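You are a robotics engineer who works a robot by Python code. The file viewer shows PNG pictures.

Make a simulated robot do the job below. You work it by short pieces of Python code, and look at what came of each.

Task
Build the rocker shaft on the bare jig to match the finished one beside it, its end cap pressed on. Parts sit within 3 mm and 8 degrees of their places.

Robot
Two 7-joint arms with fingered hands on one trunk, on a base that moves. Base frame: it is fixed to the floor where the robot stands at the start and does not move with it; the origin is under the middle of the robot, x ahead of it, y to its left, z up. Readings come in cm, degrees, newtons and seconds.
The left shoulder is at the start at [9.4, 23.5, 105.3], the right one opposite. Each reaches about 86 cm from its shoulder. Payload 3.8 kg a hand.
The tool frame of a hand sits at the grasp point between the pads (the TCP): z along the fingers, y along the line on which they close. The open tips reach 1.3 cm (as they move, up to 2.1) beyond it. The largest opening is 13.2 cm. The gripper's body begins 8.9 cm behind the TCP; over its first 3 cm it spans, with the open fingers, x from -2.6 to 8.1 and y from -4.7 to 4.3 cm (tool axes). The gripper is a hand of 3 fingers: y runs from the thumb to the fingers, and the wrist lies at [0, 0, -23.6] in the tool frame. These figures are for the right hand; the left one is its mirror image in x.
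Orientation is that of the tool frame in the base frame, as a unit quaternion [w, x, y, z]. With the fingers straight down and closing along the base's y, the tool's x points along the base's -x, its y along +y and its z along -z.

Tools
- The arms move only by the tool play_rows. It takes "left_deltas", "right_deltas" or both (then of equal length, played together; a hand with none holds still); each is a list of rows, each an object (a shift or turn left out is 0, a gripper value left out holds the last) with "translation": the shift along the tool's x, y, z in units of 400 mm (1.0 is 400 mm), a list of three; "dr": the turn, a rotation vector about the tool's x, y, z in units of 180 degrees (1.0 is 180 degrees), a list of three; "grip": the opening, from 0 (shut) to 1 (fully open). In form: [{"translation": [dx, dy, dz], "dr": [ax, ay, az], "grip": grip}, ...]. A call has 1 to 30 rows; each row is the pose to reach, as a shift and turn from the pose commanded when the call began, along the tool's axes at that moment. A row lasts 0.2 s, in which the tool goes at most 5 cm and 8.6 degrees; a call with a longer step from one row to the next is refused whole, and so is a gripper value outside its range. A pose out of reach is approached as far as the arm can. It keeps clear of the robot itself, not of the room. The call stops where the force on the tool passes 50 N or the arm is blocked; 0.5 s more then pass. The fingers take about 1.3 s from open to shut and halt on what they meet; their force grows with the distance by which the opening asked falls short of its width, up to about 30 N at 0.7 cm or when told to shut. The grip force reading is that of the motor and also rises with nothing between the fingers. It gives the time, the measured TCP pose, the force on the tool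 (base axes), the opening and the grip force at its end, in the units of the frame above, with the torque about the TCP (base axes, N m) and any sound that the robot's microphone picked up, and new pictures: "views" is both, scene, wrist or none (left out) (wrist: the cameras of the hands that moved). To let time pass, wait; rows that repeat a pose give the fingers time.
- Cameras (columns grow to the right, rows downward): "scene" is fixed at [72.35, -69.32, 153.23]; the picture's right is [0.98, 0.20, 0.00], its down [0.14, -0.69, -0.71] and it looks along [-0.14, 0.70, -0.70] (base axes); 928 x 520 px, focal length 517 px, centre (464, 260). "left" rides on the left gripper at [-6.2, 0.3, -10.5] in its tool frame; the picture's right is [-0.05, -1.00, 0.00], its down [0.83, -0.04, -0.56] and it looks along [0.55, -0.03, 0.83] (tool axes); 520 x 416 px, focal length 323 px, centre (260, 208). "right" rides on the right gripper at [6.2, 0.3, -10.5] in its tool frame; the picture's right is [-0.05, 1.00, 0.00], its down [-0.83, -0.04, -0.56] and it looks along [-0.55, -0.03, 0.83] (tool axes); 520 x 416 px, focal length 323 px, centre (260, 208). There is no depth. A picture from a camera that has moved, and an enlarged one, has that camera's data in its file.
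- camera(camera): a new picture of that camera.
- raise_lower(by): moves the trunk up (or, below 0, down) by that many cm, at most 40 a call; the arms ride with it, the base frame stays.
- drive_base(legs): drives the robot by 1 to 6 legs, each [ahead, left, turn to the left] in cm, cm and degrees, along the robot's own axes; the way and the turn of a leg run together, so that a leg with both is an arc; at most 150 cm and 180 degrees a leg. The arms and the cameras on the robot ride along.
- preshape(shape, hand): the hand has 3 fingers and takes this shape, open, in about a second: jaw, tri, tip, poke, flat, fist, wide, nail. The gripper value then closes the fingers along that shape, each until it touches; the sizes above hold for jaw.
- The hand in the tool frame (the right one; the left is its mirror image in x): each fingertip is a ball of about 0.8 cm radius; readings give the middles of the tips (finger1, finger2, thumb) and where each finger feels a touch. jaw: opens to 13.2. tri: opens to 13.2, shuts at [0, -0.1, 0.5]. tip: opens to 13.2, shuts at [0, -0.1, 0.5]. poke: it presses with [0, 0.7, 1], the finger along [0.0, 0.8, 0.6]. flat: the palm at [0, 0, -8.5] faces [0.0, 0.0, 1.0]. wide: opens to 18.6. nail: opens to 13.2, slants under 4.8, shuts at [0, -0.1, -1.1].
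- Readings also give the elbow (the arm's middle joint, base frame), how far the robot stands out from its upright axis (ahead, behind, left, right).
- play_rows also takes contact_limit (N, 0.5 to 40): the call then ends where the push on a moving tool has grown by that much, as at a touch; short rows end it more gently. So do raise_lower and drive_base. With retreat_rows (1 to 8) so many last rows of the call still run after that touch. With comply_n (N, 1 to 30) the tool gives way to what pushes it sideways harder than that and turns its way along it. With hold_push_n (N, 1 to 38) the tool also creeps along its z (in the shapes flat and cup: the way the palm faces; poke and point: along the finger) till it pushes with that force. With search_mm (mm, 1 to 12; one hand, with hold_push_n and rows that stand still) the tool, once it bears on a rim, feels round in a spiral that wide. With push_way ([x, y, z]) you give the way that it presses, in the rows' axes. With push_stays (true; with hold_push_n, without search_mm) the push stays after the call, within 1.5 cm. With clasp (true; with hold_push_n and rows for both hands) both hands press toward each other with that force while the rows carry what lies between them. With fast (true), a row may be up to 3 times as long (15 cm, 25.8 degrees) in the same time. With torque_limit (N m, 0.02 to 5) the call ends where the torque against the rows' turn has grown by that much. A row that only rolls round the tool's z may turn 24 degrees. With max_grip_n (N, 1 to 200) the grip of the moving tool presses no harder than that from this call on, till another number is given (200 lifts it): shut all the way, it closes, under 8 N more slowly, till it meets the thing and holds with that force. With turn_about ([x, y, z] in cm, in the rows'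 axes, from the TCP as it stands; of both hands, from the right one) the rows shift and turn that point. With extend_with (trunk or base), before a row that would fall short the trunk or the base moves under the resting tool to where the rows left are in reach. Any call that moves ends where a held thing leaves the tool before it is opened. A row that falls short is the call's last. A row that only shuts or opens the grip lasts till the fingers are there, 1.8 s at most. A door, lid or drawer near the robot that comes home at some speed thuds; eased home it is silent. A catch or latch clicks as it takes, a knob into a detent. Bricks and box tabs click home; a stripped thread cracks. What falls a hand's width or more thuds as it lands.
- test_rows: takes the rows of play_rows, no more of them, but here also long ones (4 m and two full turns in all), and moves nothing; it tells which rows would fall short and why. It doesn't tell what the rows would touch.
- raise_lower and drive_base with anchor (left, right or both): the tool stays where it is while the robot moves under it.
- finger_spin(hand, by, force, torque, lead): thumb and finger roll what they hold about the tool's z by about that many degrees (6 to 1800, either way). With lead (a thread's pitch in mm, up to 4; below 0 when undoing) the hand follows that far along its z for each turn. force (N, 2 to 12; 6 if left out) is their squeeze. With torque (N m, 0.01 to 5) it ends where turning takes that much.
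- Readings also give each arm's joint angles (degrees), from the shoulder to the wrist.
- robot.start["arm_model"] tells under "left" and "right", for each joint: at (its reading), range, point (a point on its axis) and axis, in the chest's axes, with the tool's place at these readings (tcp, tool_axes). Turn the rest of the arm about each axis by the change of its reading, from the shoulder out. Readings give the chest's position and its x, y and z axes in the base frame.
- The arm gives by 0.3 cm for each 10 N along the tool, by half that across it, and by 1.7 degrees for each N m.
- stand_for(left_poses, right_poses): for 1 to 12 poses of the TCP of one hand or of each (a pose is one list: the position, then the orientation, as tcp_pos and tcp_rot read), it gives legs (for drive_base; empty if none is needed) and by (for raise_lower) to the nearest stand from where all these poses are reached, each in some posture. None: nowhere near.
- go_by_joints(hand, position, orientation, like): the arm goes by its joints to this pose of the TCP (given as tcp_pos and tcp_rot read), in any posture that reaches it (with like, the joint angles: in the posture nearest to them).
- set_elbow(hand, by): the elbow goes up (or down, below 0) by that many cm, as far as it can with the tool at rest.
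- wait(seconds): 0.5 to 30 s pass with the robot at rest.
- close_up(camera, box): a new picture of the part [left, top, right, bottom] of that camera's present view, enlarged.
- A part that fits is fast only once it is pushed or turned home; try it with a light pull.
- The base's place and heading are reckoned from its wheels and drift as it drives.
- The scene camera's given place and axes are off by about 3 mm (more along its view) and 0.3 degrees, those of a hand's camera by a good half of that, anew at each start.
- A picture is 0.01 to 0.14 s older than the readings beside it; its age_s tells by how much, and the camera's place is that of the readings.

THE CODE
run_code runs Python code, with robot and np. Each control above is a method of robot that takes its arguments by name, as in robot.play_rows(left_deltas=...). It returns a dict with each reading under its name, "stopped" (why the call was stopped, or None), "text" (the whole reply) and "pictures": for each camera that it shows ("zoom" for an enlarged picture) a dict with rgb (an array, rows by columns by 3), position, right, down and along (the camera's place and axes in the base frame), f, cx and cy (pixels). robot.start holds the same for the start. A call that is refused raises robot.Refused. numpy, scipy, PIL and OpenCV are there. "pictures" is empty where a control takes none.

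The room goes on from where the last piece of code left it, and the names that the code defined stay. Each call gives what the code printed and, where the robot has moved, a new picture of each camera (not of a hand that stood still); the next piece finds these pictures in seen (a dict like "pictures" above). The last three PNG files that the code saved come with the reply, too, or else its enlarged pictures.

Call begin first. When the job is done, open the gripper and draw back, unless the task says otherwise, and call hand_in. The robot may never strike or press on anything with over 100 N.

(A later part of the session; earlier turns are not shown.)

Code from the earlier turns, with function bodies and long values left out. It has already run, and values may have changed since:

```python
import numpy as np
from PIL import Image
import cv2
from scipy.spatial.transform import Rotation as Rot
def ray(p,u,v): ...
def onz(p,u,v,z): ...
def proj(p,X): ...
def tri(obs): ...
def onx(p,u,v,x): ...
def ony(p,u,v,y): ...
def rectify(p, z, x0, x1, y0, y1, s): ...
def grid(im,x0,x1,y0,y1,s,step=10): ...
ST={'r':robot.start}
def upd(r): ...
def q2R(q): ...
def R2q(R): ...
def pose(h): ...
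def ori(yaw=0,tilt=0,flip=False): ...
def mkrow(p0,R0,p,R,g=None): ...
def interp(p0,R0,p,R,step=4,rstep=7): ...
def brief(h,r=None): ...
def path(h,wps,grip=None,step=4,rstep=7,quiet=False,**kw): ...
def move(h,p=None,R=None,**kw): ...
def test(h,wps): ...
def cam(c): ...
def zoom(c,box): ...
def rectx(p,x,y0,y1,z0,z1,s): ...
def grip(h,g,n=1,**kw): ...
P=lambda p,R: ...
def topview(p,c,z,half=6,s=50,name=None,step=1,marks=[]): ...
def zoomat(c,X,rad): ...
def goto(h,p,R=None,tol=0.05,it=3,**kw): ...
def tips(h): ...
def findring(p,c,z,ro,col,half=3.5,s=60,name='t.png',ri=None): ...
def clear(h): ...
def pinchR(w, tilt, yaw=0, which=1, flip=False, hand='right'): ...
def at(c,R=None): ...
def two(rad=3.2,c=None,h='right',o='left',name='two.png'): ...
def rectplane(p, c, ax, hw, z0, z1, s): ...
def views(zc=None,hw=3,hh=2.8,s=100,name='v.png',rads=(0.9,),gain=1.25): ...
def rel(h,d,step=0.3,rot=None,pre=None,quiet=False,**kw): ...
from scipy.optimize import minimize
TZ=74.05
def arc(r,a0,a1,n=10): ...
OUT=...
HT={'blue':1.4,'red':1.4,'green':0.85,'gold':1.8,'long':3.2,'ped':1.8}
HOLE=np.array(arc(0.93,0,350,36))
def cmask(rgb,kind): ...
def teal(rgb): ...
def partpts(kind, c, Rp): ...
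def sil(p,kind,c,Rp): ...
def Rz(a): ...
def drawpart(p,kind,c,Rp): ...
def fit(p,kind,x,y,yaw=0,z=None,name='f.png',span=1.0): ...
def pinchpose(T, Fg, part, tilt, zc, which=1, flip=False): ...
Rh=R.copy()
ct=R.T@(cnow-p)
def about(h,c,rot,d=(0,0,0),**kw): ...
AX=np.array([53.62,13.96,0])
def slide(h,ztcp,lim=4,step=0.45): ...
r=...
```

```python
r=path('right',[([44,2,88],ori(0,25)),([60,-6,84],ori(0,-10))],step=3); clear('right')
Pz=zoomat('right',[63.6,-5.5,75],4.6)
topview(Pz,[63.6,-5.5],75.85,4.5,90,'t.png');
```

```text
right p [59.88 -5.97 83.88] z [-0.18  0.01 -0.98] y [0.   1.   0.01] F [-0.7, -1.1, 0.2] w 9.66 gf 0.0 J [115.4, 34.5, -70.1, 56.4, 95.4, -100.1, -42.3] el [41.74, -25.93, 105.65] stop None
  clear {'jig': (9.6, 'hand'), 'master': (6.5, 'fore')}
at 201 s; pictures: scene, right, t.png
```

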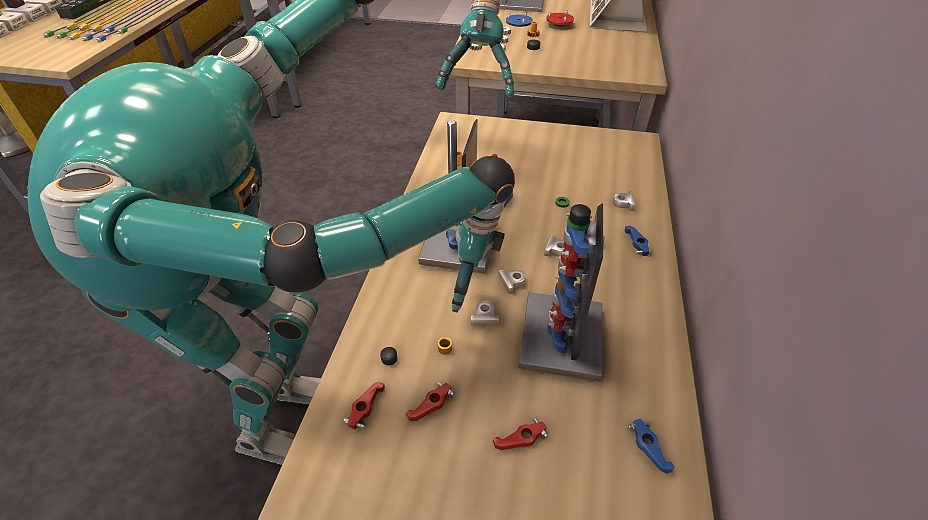

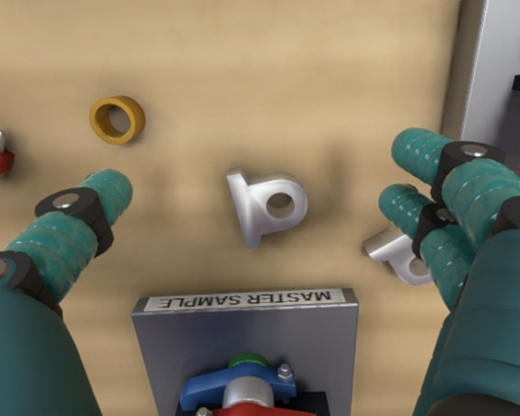

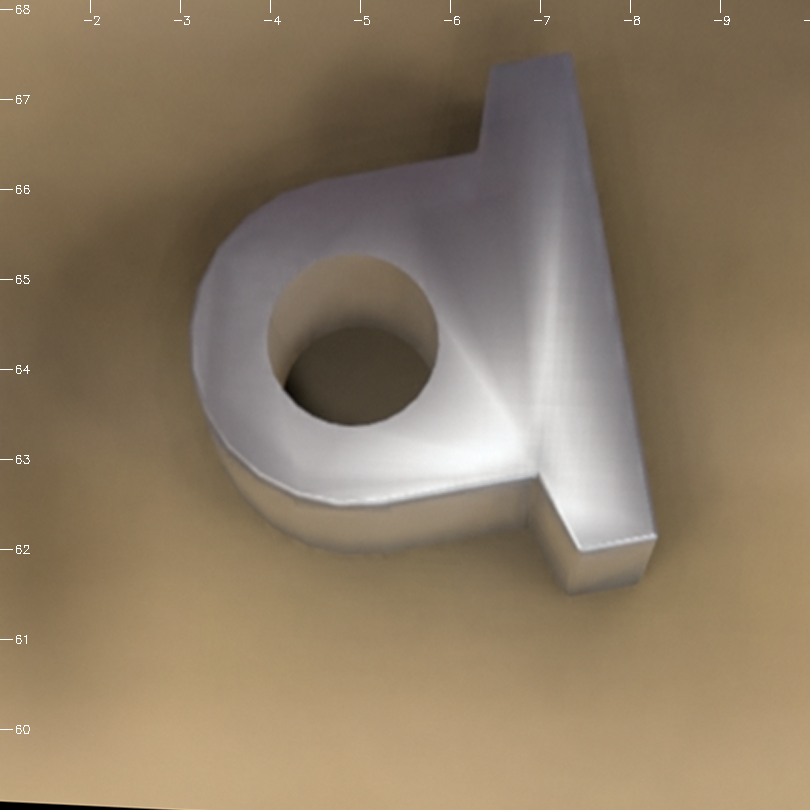

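```python
OUT['ped']=np.array(arc(1.81,90,270,16)+[(1.73,-1.82),(2.08,-2.73),(2.94,-2.73),(2.94,2.73),(2.08,2.73),(1.73,1.82)])
from scipy.ndimage import map_coordinates
def densify(o,ds=0.08):
    P_=[];N=[]
    for a,b in zip(o,np.roll(o,-1,0)):
        L=np.linalg.norm(b-a); n=max(1,int(L/ds)); t=(b-a)/L
        for k in range(n): P_.append(a+(b-a)*(k+.5)/n); N.append([t[1],-t[0]])
    return np.array(P_),np.array(N)
def efit(p,kind,x,y,yaw=0,z=None,name='f.png',span=0.5,yspan=6,hole=True):
    z=TZ if z is None else z
    P1_,N1=densify(OUT[kind]); P2_,N2=densify(HOLE*0.95/0.93)
    P_=np.vstack([P1_,P2_]) if hole else P1_; N=np.vstack([N1,N2]) if hole else N1
    f=np.log(p['rgb'].astype(np.float32)+12)
    f=np.dstack([f.mean(2),2*(f[...,0]-f[...,2]),2*(f[...,0]-f[...,1])])
    def mk(sig,e):
        g=cv2.GaussianBlur(f,(0,0),sig)
        def cost(v):
            Rp=Rz(v[2]*10); c=np.array([v[0],v[1],z+HT[kind]]); o=[]
            for sg in(1,-1):
                uv=proj(p,np.c_[P_+sg*e*N,np.zeros(len(P_))]@Rp.T+c)-0.5
                o.append(np.stack([map_coordinates(g[...,k],[uv[:,1],uv[:,0]],order=1,mode='nearest') for k in range(3)],1))
            return -np.sqrt(np.linalg.norm(o[0]-o[1],axis=1)).mean()
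        return cost
    c1=mk(2.5,0.1); g_=np.arange(-span,span+0.01,0.1)
    v=min((np.array([x+a,y+b,(yaw+c)/10]) for a in g_ for b in g_ for c in np.arange(-yspan,yspan+.1,3)),key=c1)
    for cst,sp in((c1,0.08),(mk(1.0,0.04),0.03)):
        v=minimize(cst,v,method='Nelder-Mead',options={'initial_simplex':np.vstack([v,v+sp*np.eye(3)]),'xatol':0.002,'fatol':1e-4}).x
    print('efit',kind,v*[1,1,10],'score %.2f'%-cst(v))
    if name: Image.fromarray(drawpart(p,kind,np.array([v[0],v[1],z]),Rz(v[2]*10))).save(name)
    return v*[1,1,10]
Pp=efit(Pz,'ped',64.3,-4.9,-80,name='a.png')
def vpick(h,c,yaw,width,zc=1.15,force=10,margin=1.4):
    R=ori(yaw,0); p=np.array([c[0],c[1],TZ+zc+0.48]); g=(width+margin)/13.2
    move(h,p+[0,0,4],R,grip=g,step=3,quiet=True); grip(h,g)
    r=goto(h,p+[0,0,1.2],R,step=1.5,it=1)
    e=p-pose(h)[0]
    r=rel(h,[0,0,e[2]],step=0.25,contact_limit=5)
    r=grip(h,max(0,width-2.5)/13.2,max_grip_n=force); print('w',r[h+'_grip_width'],'gf',r[h+'_grasp_force'],r.get(h+'_touch'))
    pz=pose(h)[0].copy()
    r=rel(h,[0,0,3.5],step=0.7); print(r.get(h+'_touch'))
    return pz
c=np.array(Pp[:2])+(Rz(Pp[2])@[0.71,0,0])[:2]
pz=vpick('right',c,Pp[2]+90,4.5)
```

```text
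efit ped [ 64.31  -4.92 -79.87] score 0.74
right p [64.55 -5.63 76.77] z [-0.  0. -1.] y [-0.18  0.98  0.  ] F [0.0, -0.3, 0.0] w 5.88 gf 0.0 J [111.9, 31.7, -74.7, 53.3, 87.4, -86.3, -54.6] el [41.91, -24.79, 102.43] stop None
right p [64.51 -5.66 75.67] moved [-0.04 -0.03 -1.1 ] turn [-0.01  0.11 -0.11] F [-0.7, 0.3, -0.3] w 5.88 gf 0.2 | 
w 3.86 gf 10.3 [[1.04, 2.35, 0.52], [-0.7, 2.15, 0.56], [-0.04, -2.21, 0.36]]
right p [64.27 -5.54 79.06] moved [-0.24  0.13  3.42] turn [ 0.01 -0.11 -0.  ] F [0.3, -0.4, -1.3] w 3.85 gf 10.0 | 
[[1.02, 2.38, 0.53], [-0.68, 2.24, 0.5], [0.02, -2.14, 0.36]]
at 208 s; pictures: scene, right, a.png
```

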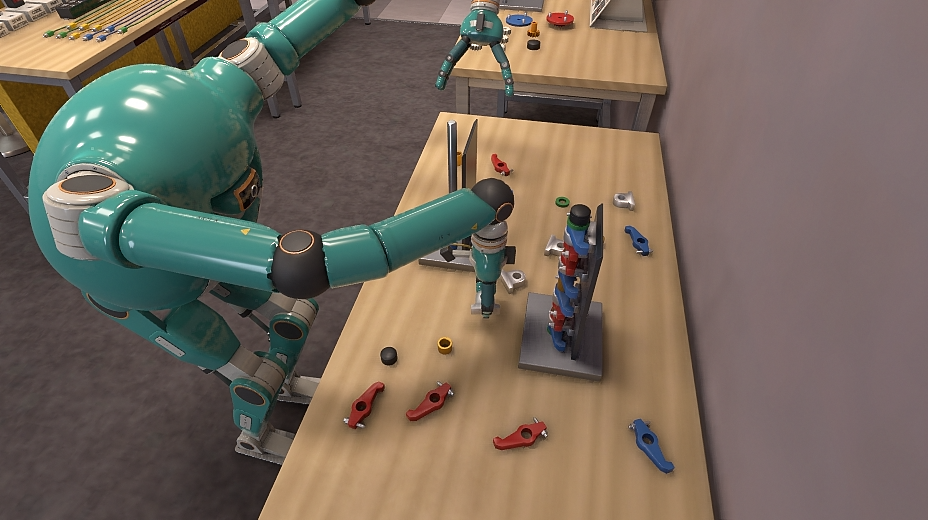

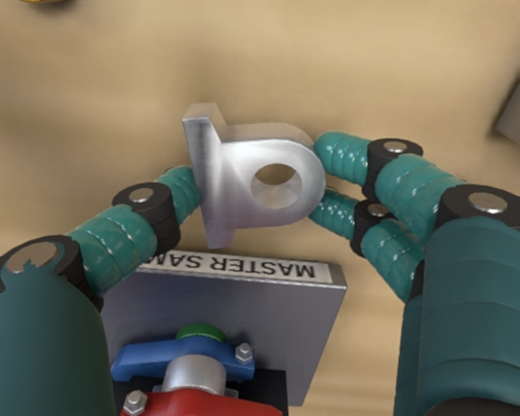

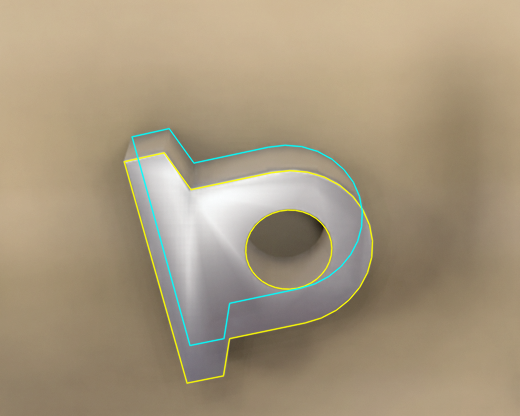

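```python
def vplace(h,c,yaw,width,zt,margin=1.5,via=None):
    R=ori(yaw,0); p=np.array([c[0],c[1],zt])
    path(h,(via or [])+[(p+[0,0,3.5],R)],step=3,rstep=6,quiet=True)
    move(h,p+[0,0,0.7],R,step=1)
    dz=zt-pose(h)[0][2]
    r=rel(h,[0,0,dz-0.4],step=0.12,contact_limit=3.5)
    grip(h,(width+margin)/13.2)
    rel(h,[0,0,4.5],step=0.9,quiet=True)
print(test('right',[([51,-6,80],ori(90,0))]).split('\n')[0])
vplace('right',[51.0,-6],90,4.5,pz[2],via=[([56,-8,81],ori(30,0))])
CAL=[]
def snap(h,c,rad=4.2):
    p=zoomat(h,c,rad); p=dict(p); p['tp'],p['tR']=pose(h); return p
c0=[50.3,-6,75.5]
CAL.append(snap('right',c0))
for pp,Ro in [([50.5,-6,79],ori(60,0)),([50,-6,79],ori(0,-8)),([49,-6,78.5],ori(-45,0)),([49.5,-6,78.5],ori(0,25)),([45,-6,84],ori(0,15)),([48.5,-6,78.5],ori(0,45))]:
    move('right',pp,Ro,grip=0.7,quiet=True); grip('right',0.7); CAL.append(snap('right',c0))
ims=[]
for p in CAL:
    v=efit(p,'ped',50.5,-6,0,name=None,span=0.8); p['v']=v; ims.append(cv2.resize(drawpart(p,'ped',np.array([v[0],v[1],TZ]),Rz(v[2])),(312,250)))
Image.fromarray(np.vstack([np.hstack(ims[:4]),np.hstack(ims[4:]+[ims[0]*0])])).save('a.png')
```

```text
every row is in reach
right p [51.06 -6.07 76.37] z [-0.  0. -1.] y [-1.   -0.01  0.  ] F [0.1, 0.1, -0.8] w 3.85 gf 9.8 J [106.9, 47.1, -75.2, 97.4, 85.5, -85.5, -106.4] el [39.78, -33.78, 102.48] stop None
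right p [50.95 -5.99 75.58] moved [-0.11  0.08 -0.79] turn [0. 0. 0.] F [-0.1, -0.3, 1.0] w 3.82 gf 9.7 | stopped in row 10 (right hand): the force on the tool changed by as mu
efit ped [50.45 -6.22  2.27] score 0.75
efit ped [50.51 -6.38  2.07] score 0.70
efit ped [50.52 -6.36  1.98] score 0.71
efit ped [50.36 -6.41  1.87] score 0.69
efit ped [50.5  -6.4   2.35] score 0.56
efit ped [50.55 -6.4   2.44] score 0.62
efit ped [50.49 -6.38  1.7 ] score 0.48
at 229 s; pictures: scene, right, a.png
```

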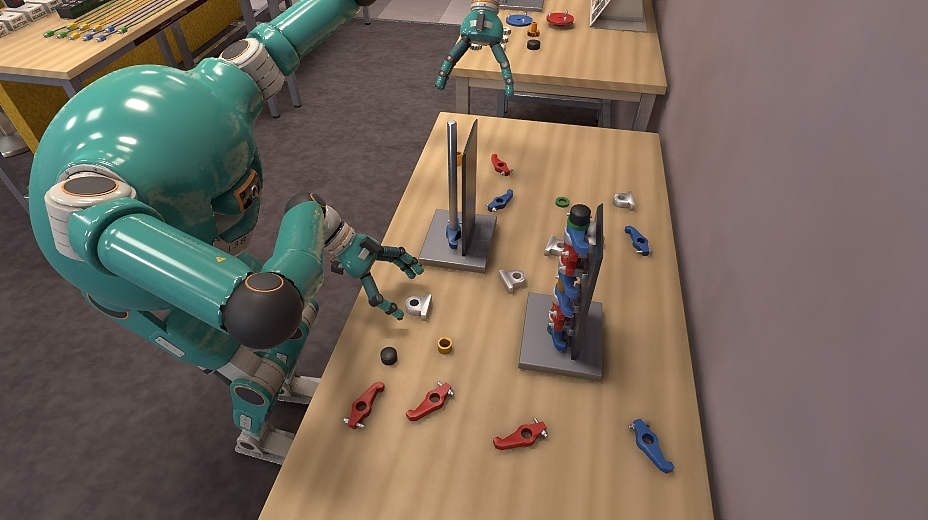

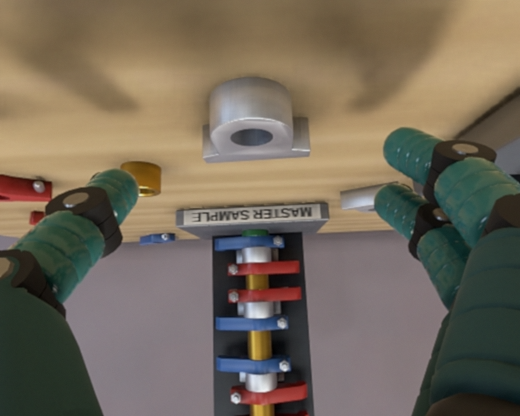

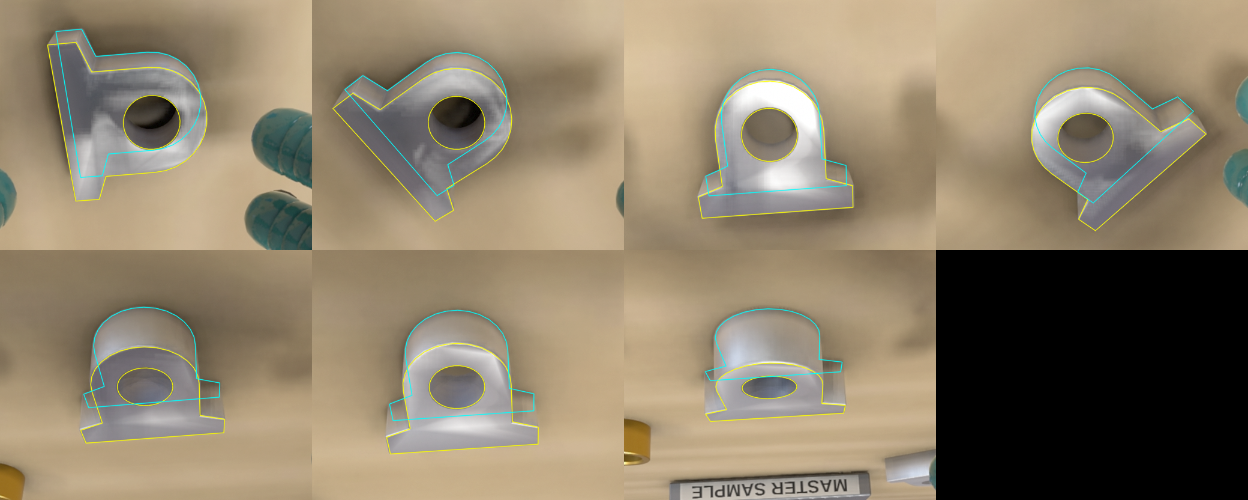

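```python
def tpick(kind,part,T,Fg,tilt,zc,force=10,which=1,h='right',flip=False,margin=1.0,z0=None,lead=2.6):
    global Rh,ct,PY
    z0=TZ if z0 is None else z0
    pg,Rg,w=pinchpose(T,Fg,part,tilt,z0+zc,which,flip)
    g=(np.sqrt(w*w-1.44)-1.6+margin)/13.2
    move(h,pg+[-1,0,4],Rg,grip=g,quiet=True,step=3); grip(h,g)
    goto(h,pg+[0,0,0.7],Rg,step=1,it=2)
    r=rel(h,[0,0,pg[2]-pose(h)[0][2]],step=0.12,contact_limit=4)
    print(tips(h),r.get(h+'_touch'))
    r=grip(h,max(0,g-(margin+lead)/13.2),max_grip_n=force); r=upd(robot.wait(seconds=0.5))
    print('w',r[h+'_grip_width'],'gf',r[h+'_grasp_force'],r.get(h+'_touch')); print(tips(h))
    A=zoomat(h,[part[0],part[1],z0+1],4.5)
    p,R=pose(h); tp=tips(h); m=(tp[2]+tp[0 if (which==1) else 1])/2
    m0=(Rz(part[2])@np.r_[(np.array(T)+np.array(Fg))/2,0])
    c=np.array([part[0],m[1]-m0[1],z0]); ct=R.T@(c-p); Rh=Rz(-part[2])@R
    r=rel(h,[0,0,3],step=0.5); print(r.get(h+'_touch'))
    p2,R2_=pose(h); A2=zoomat(h,np.array([part[0],part[1],z0+1])+p2-p,4.5)
    Image.fromarray(np.hstack([A['rgb'],A2['rgb']])).save('pk.png')
tpick('ped',[50.45,-6.36,2.1],(0.2,-2.62),(0.2,2.62),47,1.25,force=9,lead=1.6)
```

```text
right p [50.7  -6.55 76.73] z [ 0.73  0.04 -0.68] y [0.11 0.98 0.18] F [0.1, 0.7, -0.2] w 4.55 gf 0.0 J [105.0, 49.8, -92.0, 130.7, 26.3, -90.3, 33.7] el [39.1, -35.7, 101.16] stop None
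right p [50.84 -6.41 76.03] moved [ 0.14  0.14 -0.7 ] turn [0. 0. 0.] F [-0.4, -0.5, 0.9] w 4.55 gf 0.0 | 
[[50.71 -3.17 75.4 ]
 [52.35 -3.62 77.17]
 [50.78 -9.49 75.14]] None
w 2.83 gf 9.2 [[1.0, 1.93, 0.47], None, [0.2, -1.58, 0.39]]
[[50.68 -3.77 75.22]
 [52.05 -5.23 76.98]
 [50.8  -8.55 75.43]]
right p [50.72 -6.59 78.97] moved [-0.12 -0.18  2.93] turn [-0.1   0.01 -0.04] F [1.2, 0.1, -1.4] w 2.78 gf 9.1 | 
[[1.02, 1.91, 0.46], None, [0.19, -1.57, 0.39]]
at 238 s; pictures: scene, right, pk.png
```

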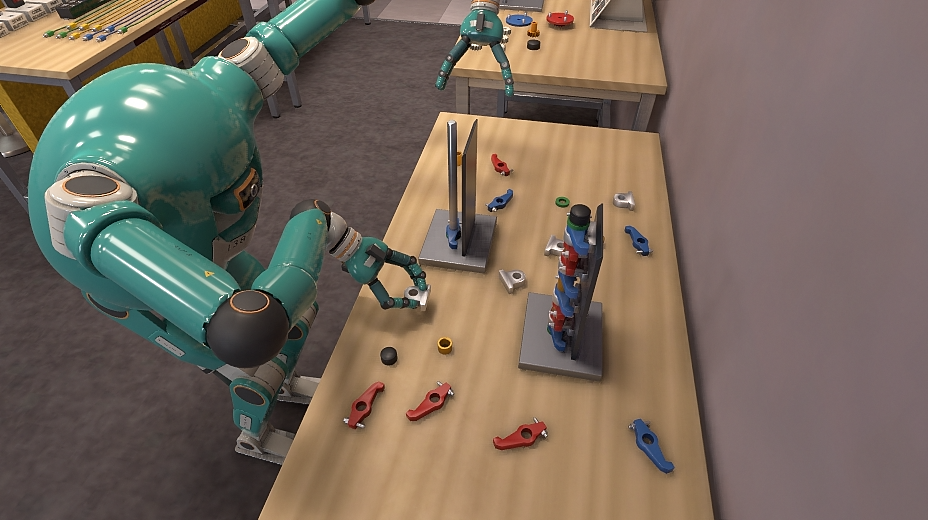

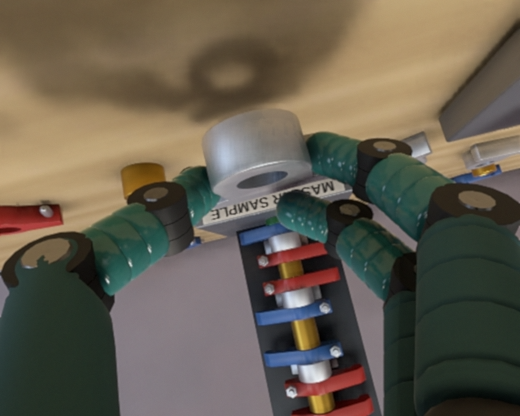

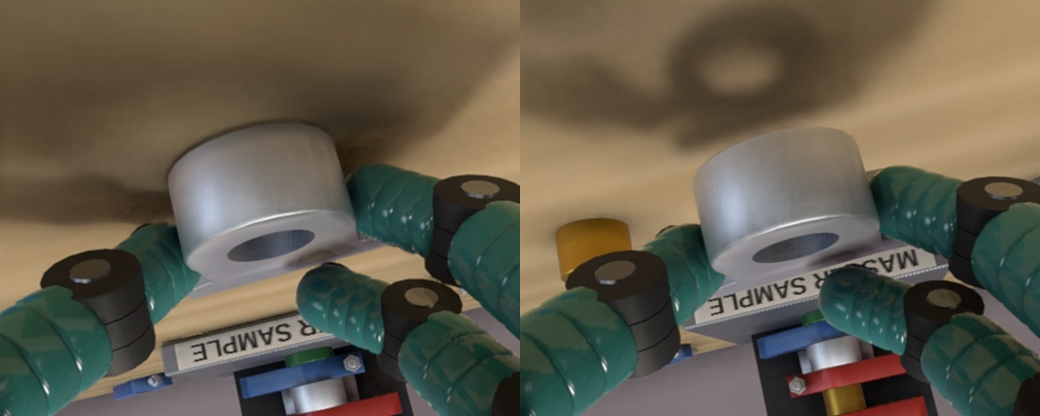

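```python
def toshaft(h='right',zb=105.1,via=None):
    p,R=pose(h)
    via=via or [[49,-7,92],[47,2,108]]
    path(h,[(at(v),Rh) for v in via]+[(at([AX[0],AX[1],107.5]),Rh)],step=3,quiet=True)
    r=goto(h,at([AX[0],AX[1],zb]),Rh,step=1); print(r.get(h+'_touch'))
toshaft()
ps=views(zc=105,hw=3.6,hh=3,s=85,rads=(0.9,1.81))
Sz=zoom('scene',[425,90,495,140])
```

```text
right p [ 53.96  13.74 107.19] z [ 0.73  0.02 -0.68] y [0.14 0.97 0.18] F [0.1, 0.5, -0.7] w 2.8 gf 9.2 J [147.9, 25.4, -77.2, 87.9, 71.3, -93.6, 16.3] el [36.9, -16.62, 121.46] stop None
[[1.01, 1.85, 0.53], None, [0.19, -1.63, 0.41]]
at 245 s; pictures: scene, right, v.png
```

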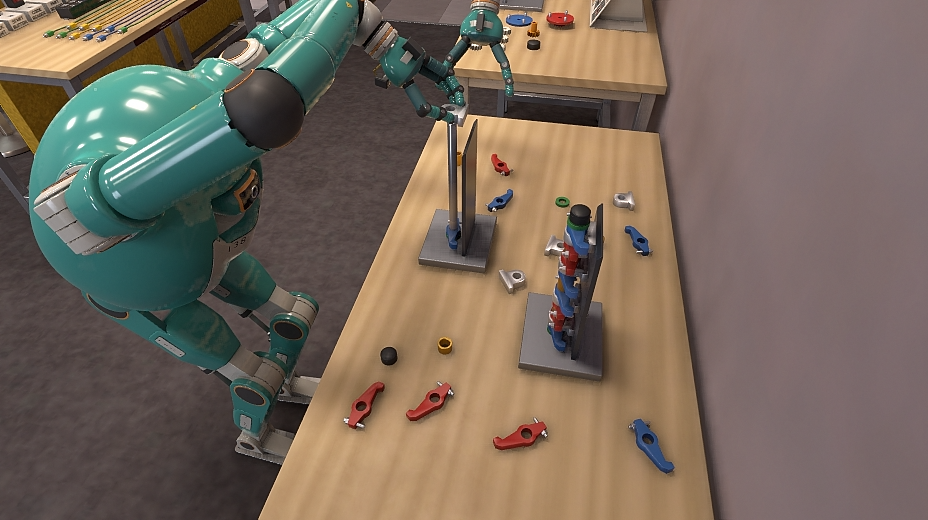

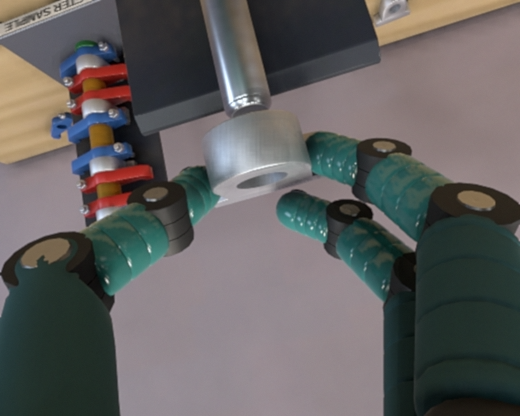

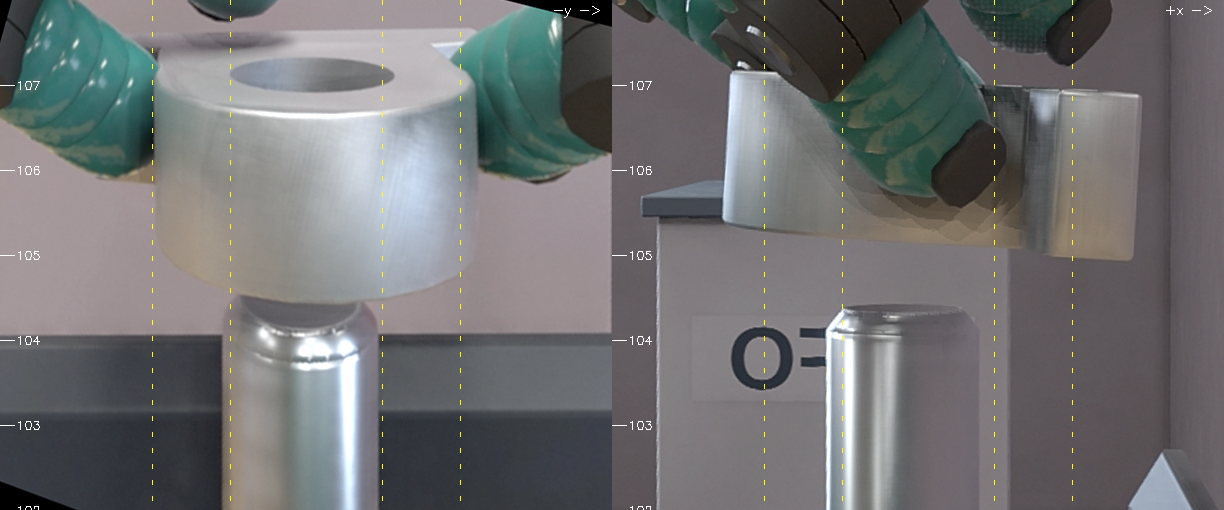

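```python
def pc(h='right',hz=0.9):
    p,R=pose(h); return p+R@ct+[0,0,hz]
r=about('right',pc(),[0,-3.3,0],d=[0.25,0.16,-0.3],step=0.3)
ps=views(zc=105,hw=3.6,hh=3,s=85,rads=(0.9,1.81))
```

```text
right p [ 54.22  13.84 106.9 ] moved [ 0.26  0.1  -0.29] turn [ 0.2  -3.2  -0.12] F [0.2, 0.7, -0.4] w 2.8 gf 8.9 |
at 245 s; pictures: scene, right, v.png
```

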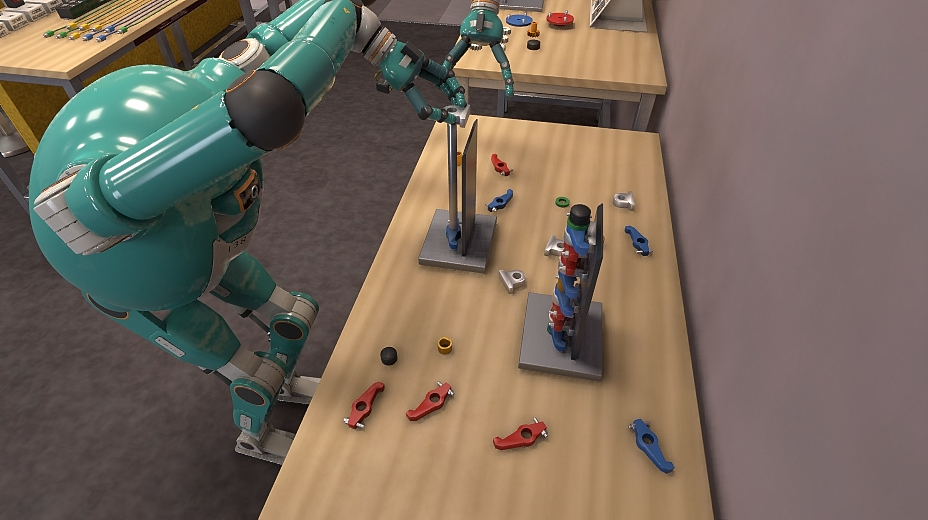

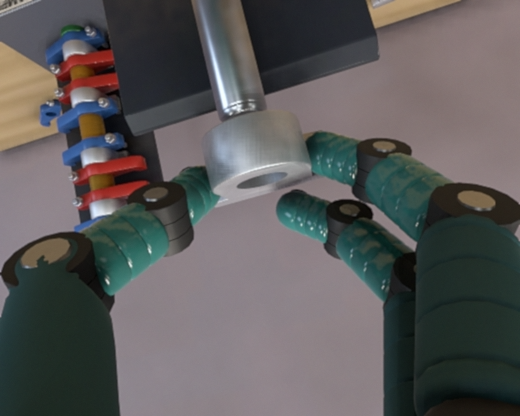

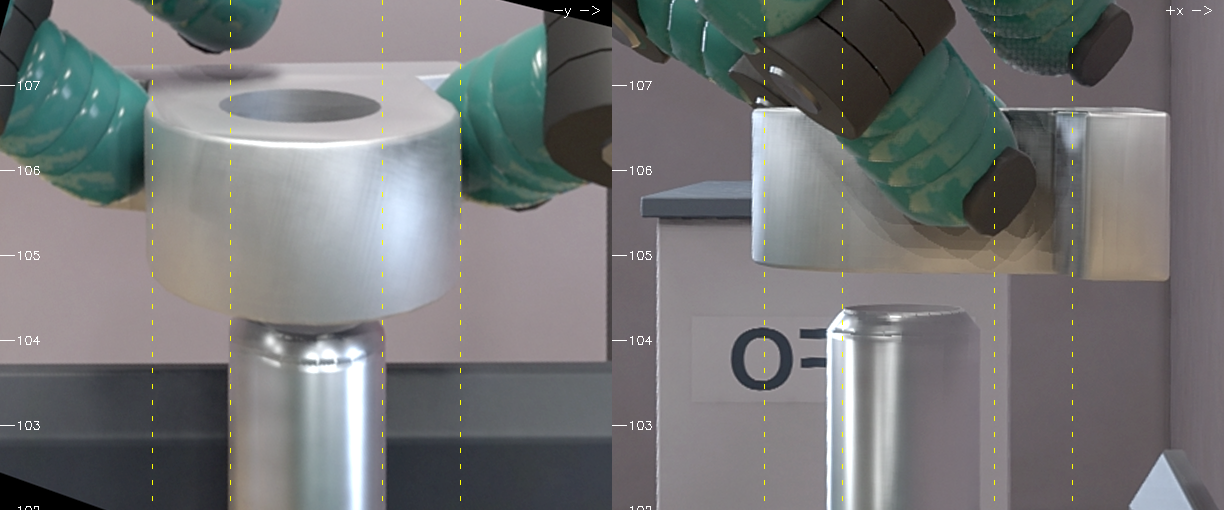

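```python
r=about('right',pc(),[0.7,0,0],d=[-0.03,-0.04,0],step=0.3)
r=rel('right',[0,0,-2.4],step=0.15,contact_limit=4)
if not r['stopped']: r=rel('right',[0,0,-2.4],step=0.15,contact_limit=4)
print(r.get('right_touch'))
ps=views(zc=102,hw=3.6,hh=3,s=85,rads=(0.9,1.81))
```

```text
right p [ 54.23  13.77 106.96] moved [ 0.01 -0.07  0.06] turn [0.48 0.21 0.12] F [-0.6, 0.3, -1.6] w 2.8 gf 7.9 | 
right p [ 54.2   13.8  104.54] moved [-0.03  0.03 -2.42] turn [0. 0. 0.] F [-0.8, 0.0, -0.9] w 2.8 gf 9.0 | 
right p [ 54.28  13.81 102.15] moved [ 0.08  0.01 -2.39] turn [ 0.16 -0.03  0.2 ] F [0.0, 0.0, -0.9] w 2.79 gf 9.3 | 
[[1.04, 1.88, 0.44], None, [0.2, -1.57, 0.41]]
at 253 s; pictures: scene, right, v.png
```

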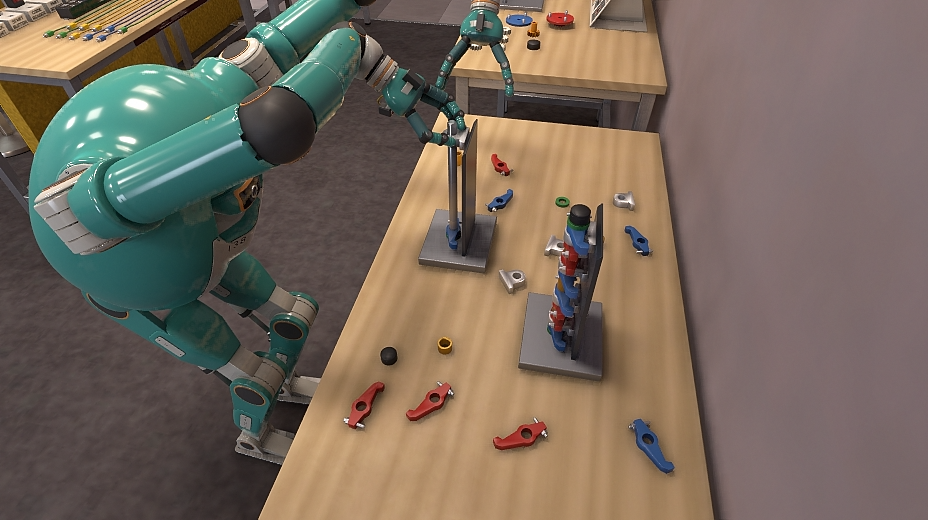

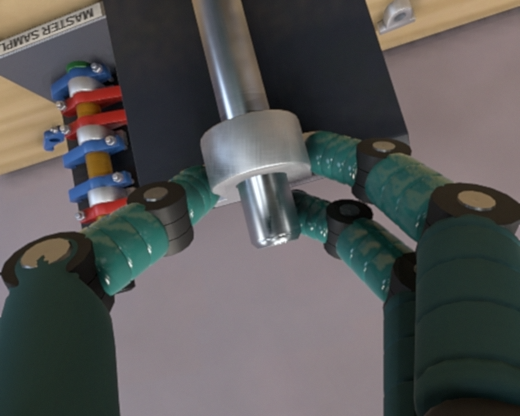

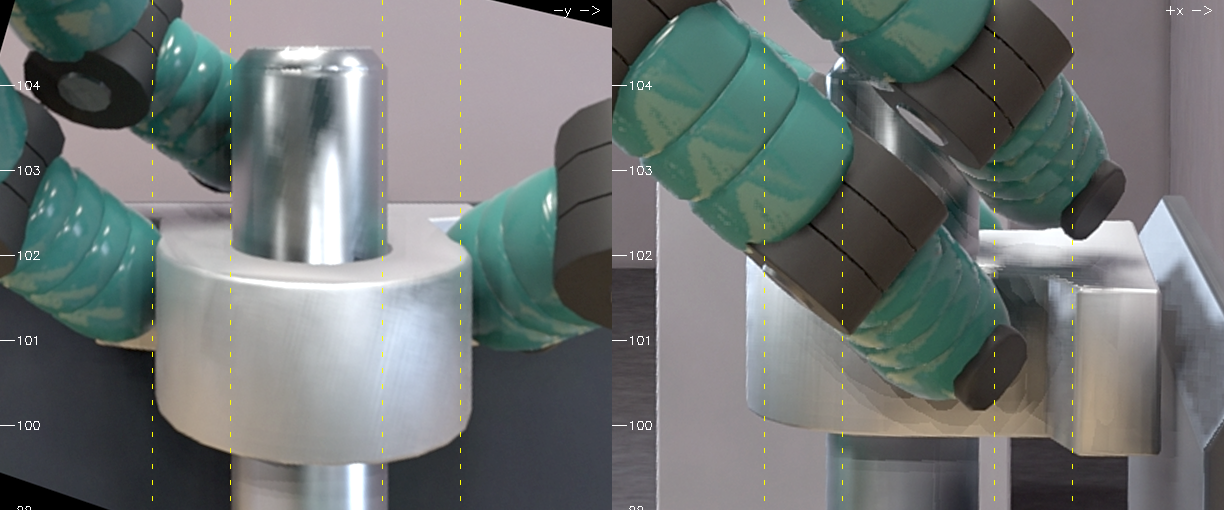

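```python
def land(zt,gopen,h='right',lim=4,tol=0.45,back=True):
    for i in range(4):
        if slide(h,zt+1.0,lim=lim): break
        F=np.array(ST['r'][h+'_wrist_force'])
        if np.linalg.norm(F)>2.5: print('held up, F',F); return False
    for i in range(3):
        r=rel(h,[0,0,zt-0.45-pose(h)[0][2]],step=0.12,contact_limit=3.5)
        if not r['stopped'] or pose(h)[0][2]<zt+tol: break
    print(tips(h),r.get(h+'_touch'))
    if not(r['stopped'] and pose(h)[0][2]<zt+tol): print('not landed as expected'); return False
    r=grip(h,gopen); print(r.get(h+'_touch'))
    if back:
        r=rel(h,[-1.5,0,1.5],step=0.4,contact_limit=5)
        if r['stopped']: return False
        r=rel(h,[-6,0,4],step=1.5)
    return True
ok=land(80.55,0.40)
def look(zc,rad=6):
    a=zoomat('right',[AX[0],AX[1],zc],rad); b=zoomat('left',[AX[0],AX[1],zc],rad)
    Image.fromarray(np.hstack([a['rgb'][::-1,::-1],b['rgb'][::-1,::-1]])).save('v.png'); return a,b
a,b=look(79)
```

```text
right p [54.23 13.84 93.16] moved [-0.05  0.03 -8.99] turn [-0.04  0.12 -0.14] F [-0.1, -0.4, -0.8] w 2.77 gf 9.0 | 
right p [54.36 13.75 84.14] moved [ 0.13 -0.09 -9.02] turn [ 0.04 -0.14 -0.12] F [0.7, 2.4, 0.7] w 2.82 gf 9.0 | 
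right p [54.28 13.81 81.59] moved [-0.08  0.06 -2.55] turn [0. 0. 0.] F [0.0, 2.2, 0.1] w 2.81 gf 8.9 | 
right p [54.25 13.66 80.4 ] moved [-0.03 -0.15 -1.19] turn [-0.16  0.05  0.07] F [-0.3, 1.2, 1.2] w 2.84 gf 8.8 | stopped in row 13 (right hand): the force on the tool changed by as mu
[[54.17 16.38 79.69]
 [55.44 14.79 81.43]
 [54.22 11.58 79.7 ]] [[1.01, 1.86, 0.48], None, [0.22, -1.61, 0.39]]
[None, [-1.62, 3.31, 1.38], [0.47, -4.1, 1.36]]
right p [52.81 13.81 81.95] moved [-1.42  0.04  1.56] turn [ 0.1  -0.01  0.05] F [-0.7, -0.2, -0.8] w 5.29 gf 0.1 | 
right p [46.83 13.9  85.84] moved [-5.98  0.09  3.89] turn [0. 0. 0.] F [0.2, 0.0, 0.1] w 5.26 gf 0.1 |
at 271 s; pictures: scene, right, v.png
```

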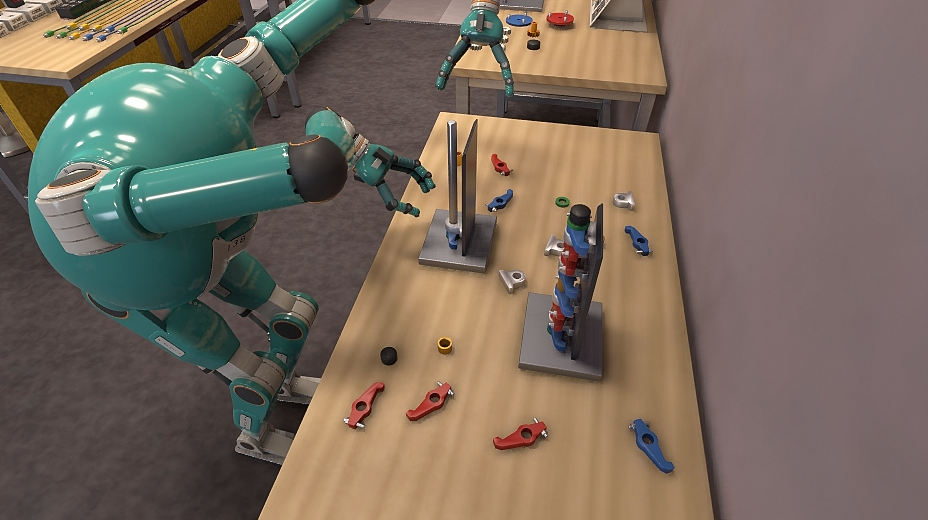

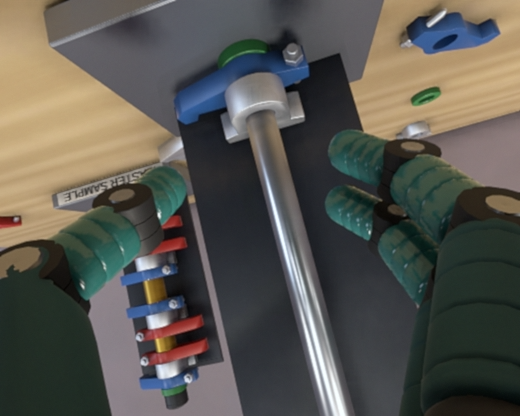

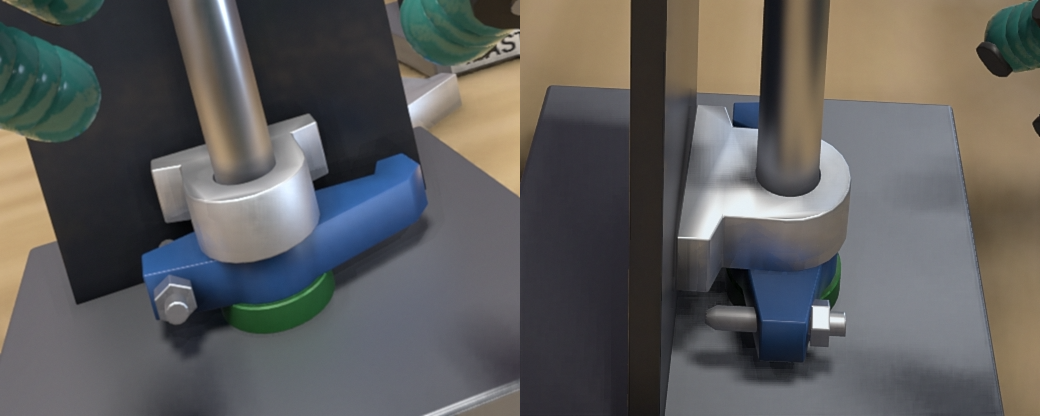

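```python
r=path('right',[([44,0,88],ori(0,30)),([45.5,-28.5,81],ori(-10,10))],grip=0.8,step=4)
Pz=zoomat('right',[47.3,-28.6,75],4.6)
v=fit(Pz,'red',47.3,-29.6,-12,name=None)
Rd=efit(Pz,'red',*v,name='a.png',span=0.2,yspan=3)
pg,Rg,w=pinchpose((0.0,-4.3),(0.85,6.05),Rd,56,TZ+1.0)
print(pg,w,test('right',[(pg+[0,0,4],Rg),(pg,Rg),([48,-7,92],Rg),([54,15,108],Rz(-Rd[2])@Rg),([54,15,82],Rz(-Rd[2])@Rg)]))
```

```text
right p [ 45.31 -28.48  81.07] z [ 0.18 -0.03 -0.98] y [0.18 0.98 0.  ] F [0.4, -0.1, 0.2] w 10.36 gf 0.0 J [110.9, 93.1, -85.3, 129.1, 84.1, -72.8, -16.5] el [24.2, -51.58, 111.52] stop None
fit red [ 47.57 -29.6   -8.51] cover 0.96
efit red [ 47.56 -29.53  -8.58] score 0.81
[ 48.06 -28.74  75.81] 10.384844726812242 right hand would fall short: row 1, 3, 4, 5 (row 1: joint 4 at its end (1 is at the shoulder); short by 1.0 cm and 16.0 degrees; another posture of the arm reaches the last pose; with extend_with the robot looks for a place from which the rows are in reach)
right fingertips at the last pose, as now bent (base frame): [[54.7, 21.0, 81.2], [56.0, 20.6, 83.2], [53.5, 8.7, 81.1]]
at 274 s; pictures: scene, right, a.png
```

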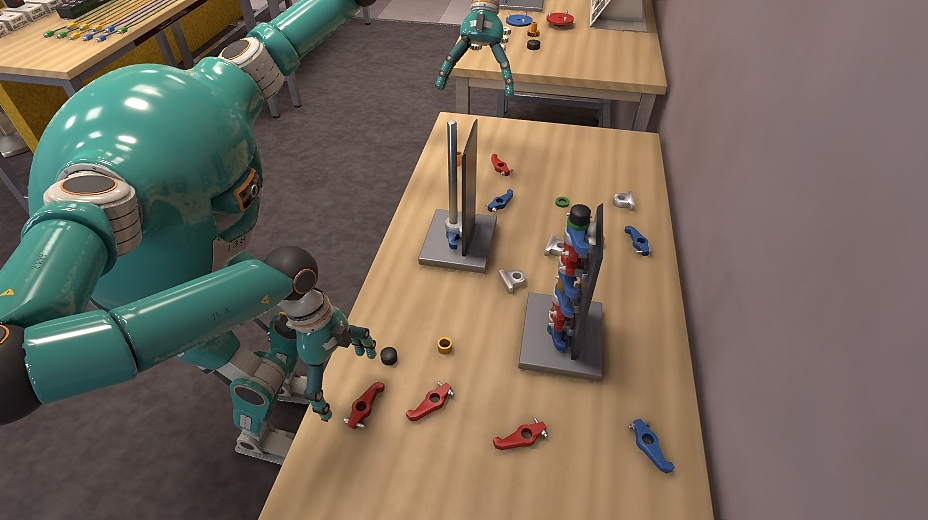

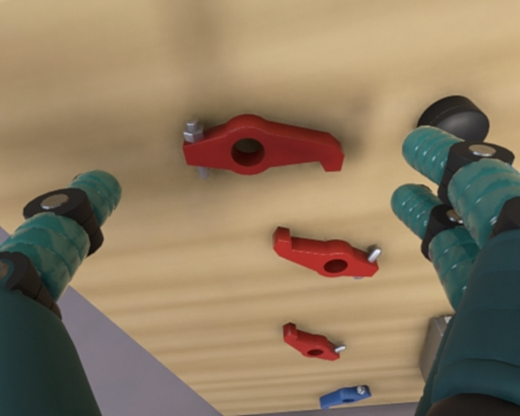

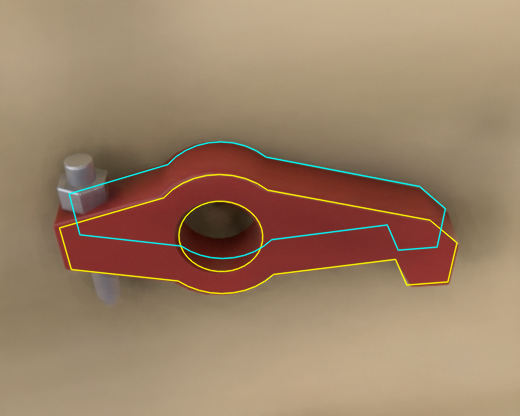

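```python
pz=vpick('right',Rd[:2],Rd[2]+90,3.0,zc=1.12)
vplace('right',[52.5,-6.5],90,3.0,pz[2],via=[([50,-18,81],ori(88,0))])
def hover(kind,x,y,yaw=0,h='right',g=0.8,off=None):
    off=np.array(off if off is not None else {'red':[-2,1],'blue':[-2,-1]}.get(kind,[-1.5,0]))
    move(h,[x+off[0],y+off[1],80.5],ori(0,10),grip=g,quiet=True); grip(h,g)
    Pz=zoomat(h,[x,y+off[1],75],4.6)
    v=[x,y,yaw]
    if kind in('red','blue'): v=fit(Pz,kind,x,y,yaw,name=None); return efit(Pz,kind,*v,name='a.png',span=0.2,yspan=3)
    return efit(Pz,kind,*v,name='a.png',span=0.8,yspan=9 if kind=='ped' else 0)
Rd=hover('red',52.5,-6.5)
for th in (50,53,56):
    pg,Rg,w=pinchpose((0.0,-4.3),(0.85,6.05),Rd,th,TZ+1.0)
    print(th,test('right',[(pg+[0,0,4],Rg),(pg,Rg),([52,-7,92],Rg),([49,2,108],Rg),([54,15,108],Rz(-Rd[2])@Rg),([54,15,82],Rz(-Rd[2])@Rg)]).split('\n')[0])
```

```text
right p [ 47.47 -29.74  76.78] z [ 0. -0. -1.] y [-0.99  0.15 -0.  ] F [-0.2, 0.2, -0.4] w 4.42 gf 0.0 J [107.8, 86.2, -88.8, 113.9, 92.4, -71.9, -119.8] el [27.28, -49.82, 109.73] stop None
right p [ 47.47 -29.65  75.79] moved [ 0.    0.09 -0.99] turn [-0.    0.    0.16] F [0.0, 0.4, -0.2] w 4.42 gf 0.1 | 
w 2.29 gf 7.1 [[0.84, 1.26, 0.48], [-1.01, 1.51, 0.63], [-0.17, -1.41, 0.36]]
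right p [ 47.52 -29.58  79.13] moved [0.05 0.07 3.34] turn [0. 0. 0.] F [0.6, -0.1, -0.5] w 2.25 gf 10.0 | 
[[0.8, 1.32, 0.47], [-0.97, 1.48, 0.63], [-0.18, -1.36, 0.31]]
right p [52.46 -6.48 76.29] z [-0.01  0.   -1.  ] y [-1.   -0.01  0.01] F [0.0, 0.5, -0.9] w 2.25 gf 10.6 J [114.5, 47.7, -87.0, 93.8, 92.4, -77.0, -109.5] el [40.65, -32.95, 106.47] stop None
right p [52.49 -6.59 75.78] moved [ 0.03 -0.11 -0.51] turn [ 0.   -0.16 -0.  ] F [-0.3, -0.4, 1.8] w 2.28 gf 9.8 | stopped in row 8 (right hand): the force on the tool changed by as muc
fit red [52.44 -6.47  0.93] cover 0.96
efit red [52.42 -6.45  0.94] score 0.85
50 every row is in reach
53 every row is in reach
56 every row is in reach
at 295 s; pictures: scene, right, a.png
```

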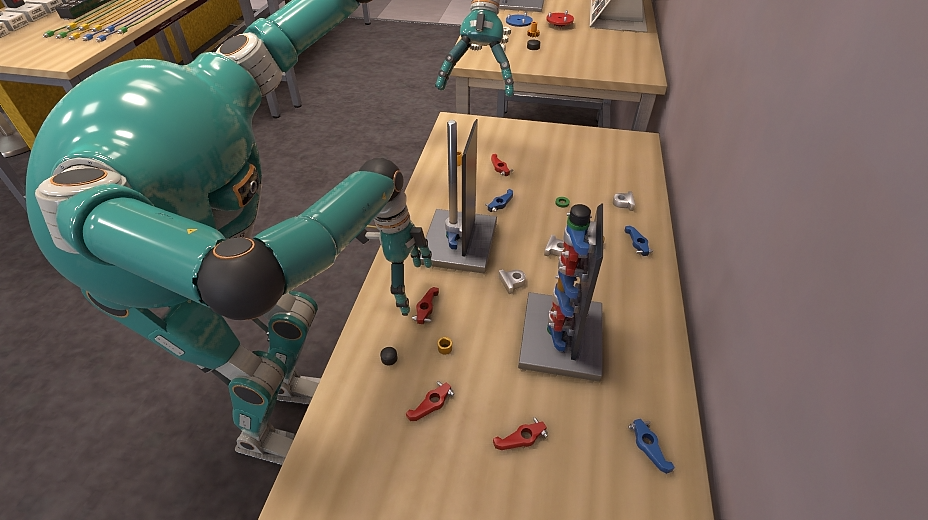

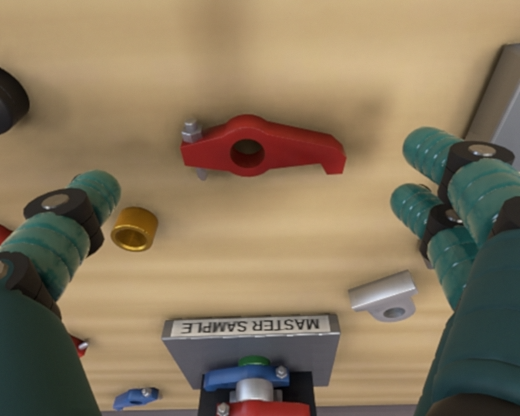

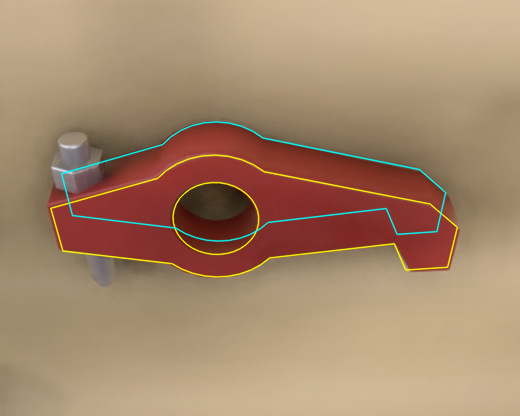

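```python
tpick('red',Rd,(0.0,-4.3),(0.88,6.05),53,1.02,force=11,lead=2.2)
```

```text
right p [52.78 -5.61 76.61] z [ 0.8  -0.05 -0.6 ] y [0.14 0.98 0.1 ] F [-0.4, -0.4, -0.5] w 9.48 gf 0.1 J [109.7, 41.4, -101.5, 123.1, 23.7, -93.7, 39.6] el [40.3, -30.82, 103.14] stop None
right p [52.62 -5.53 75.92] moved [-0.16  0.08 -0.69] turn [ 0.1  -0.02  0.31] F [0.4, -0.2, -0.2] w 9.48 gf 0.2 | 
[[ 53.08   0.17  75.24]
 [ 54.49  -0.25  77.16]
 [ 52.13 -11.27  75.  ]] None
w 7.34 gf 11.0 [[1.11, 4.62, 0.55], None, [0.08, -4.12, 0.24]]
[[ 53.05  -0.33  75.18]
 [ 54.22  -2.32  76.84]
 [ 52.3  -10.34  75.22]]
right p [52.84 -5.3  78.84] moved [0.21 0.23 2.94] turn [0. 0. 0.] F [-0.6, -0.4, 0.8] w 7.34 gf 10.7 | 
[[1.05, 4.65, 0.46], None, [0.1, -4.18, 0.16]]
at 304 s; pictures: scene, right, pk.png
```

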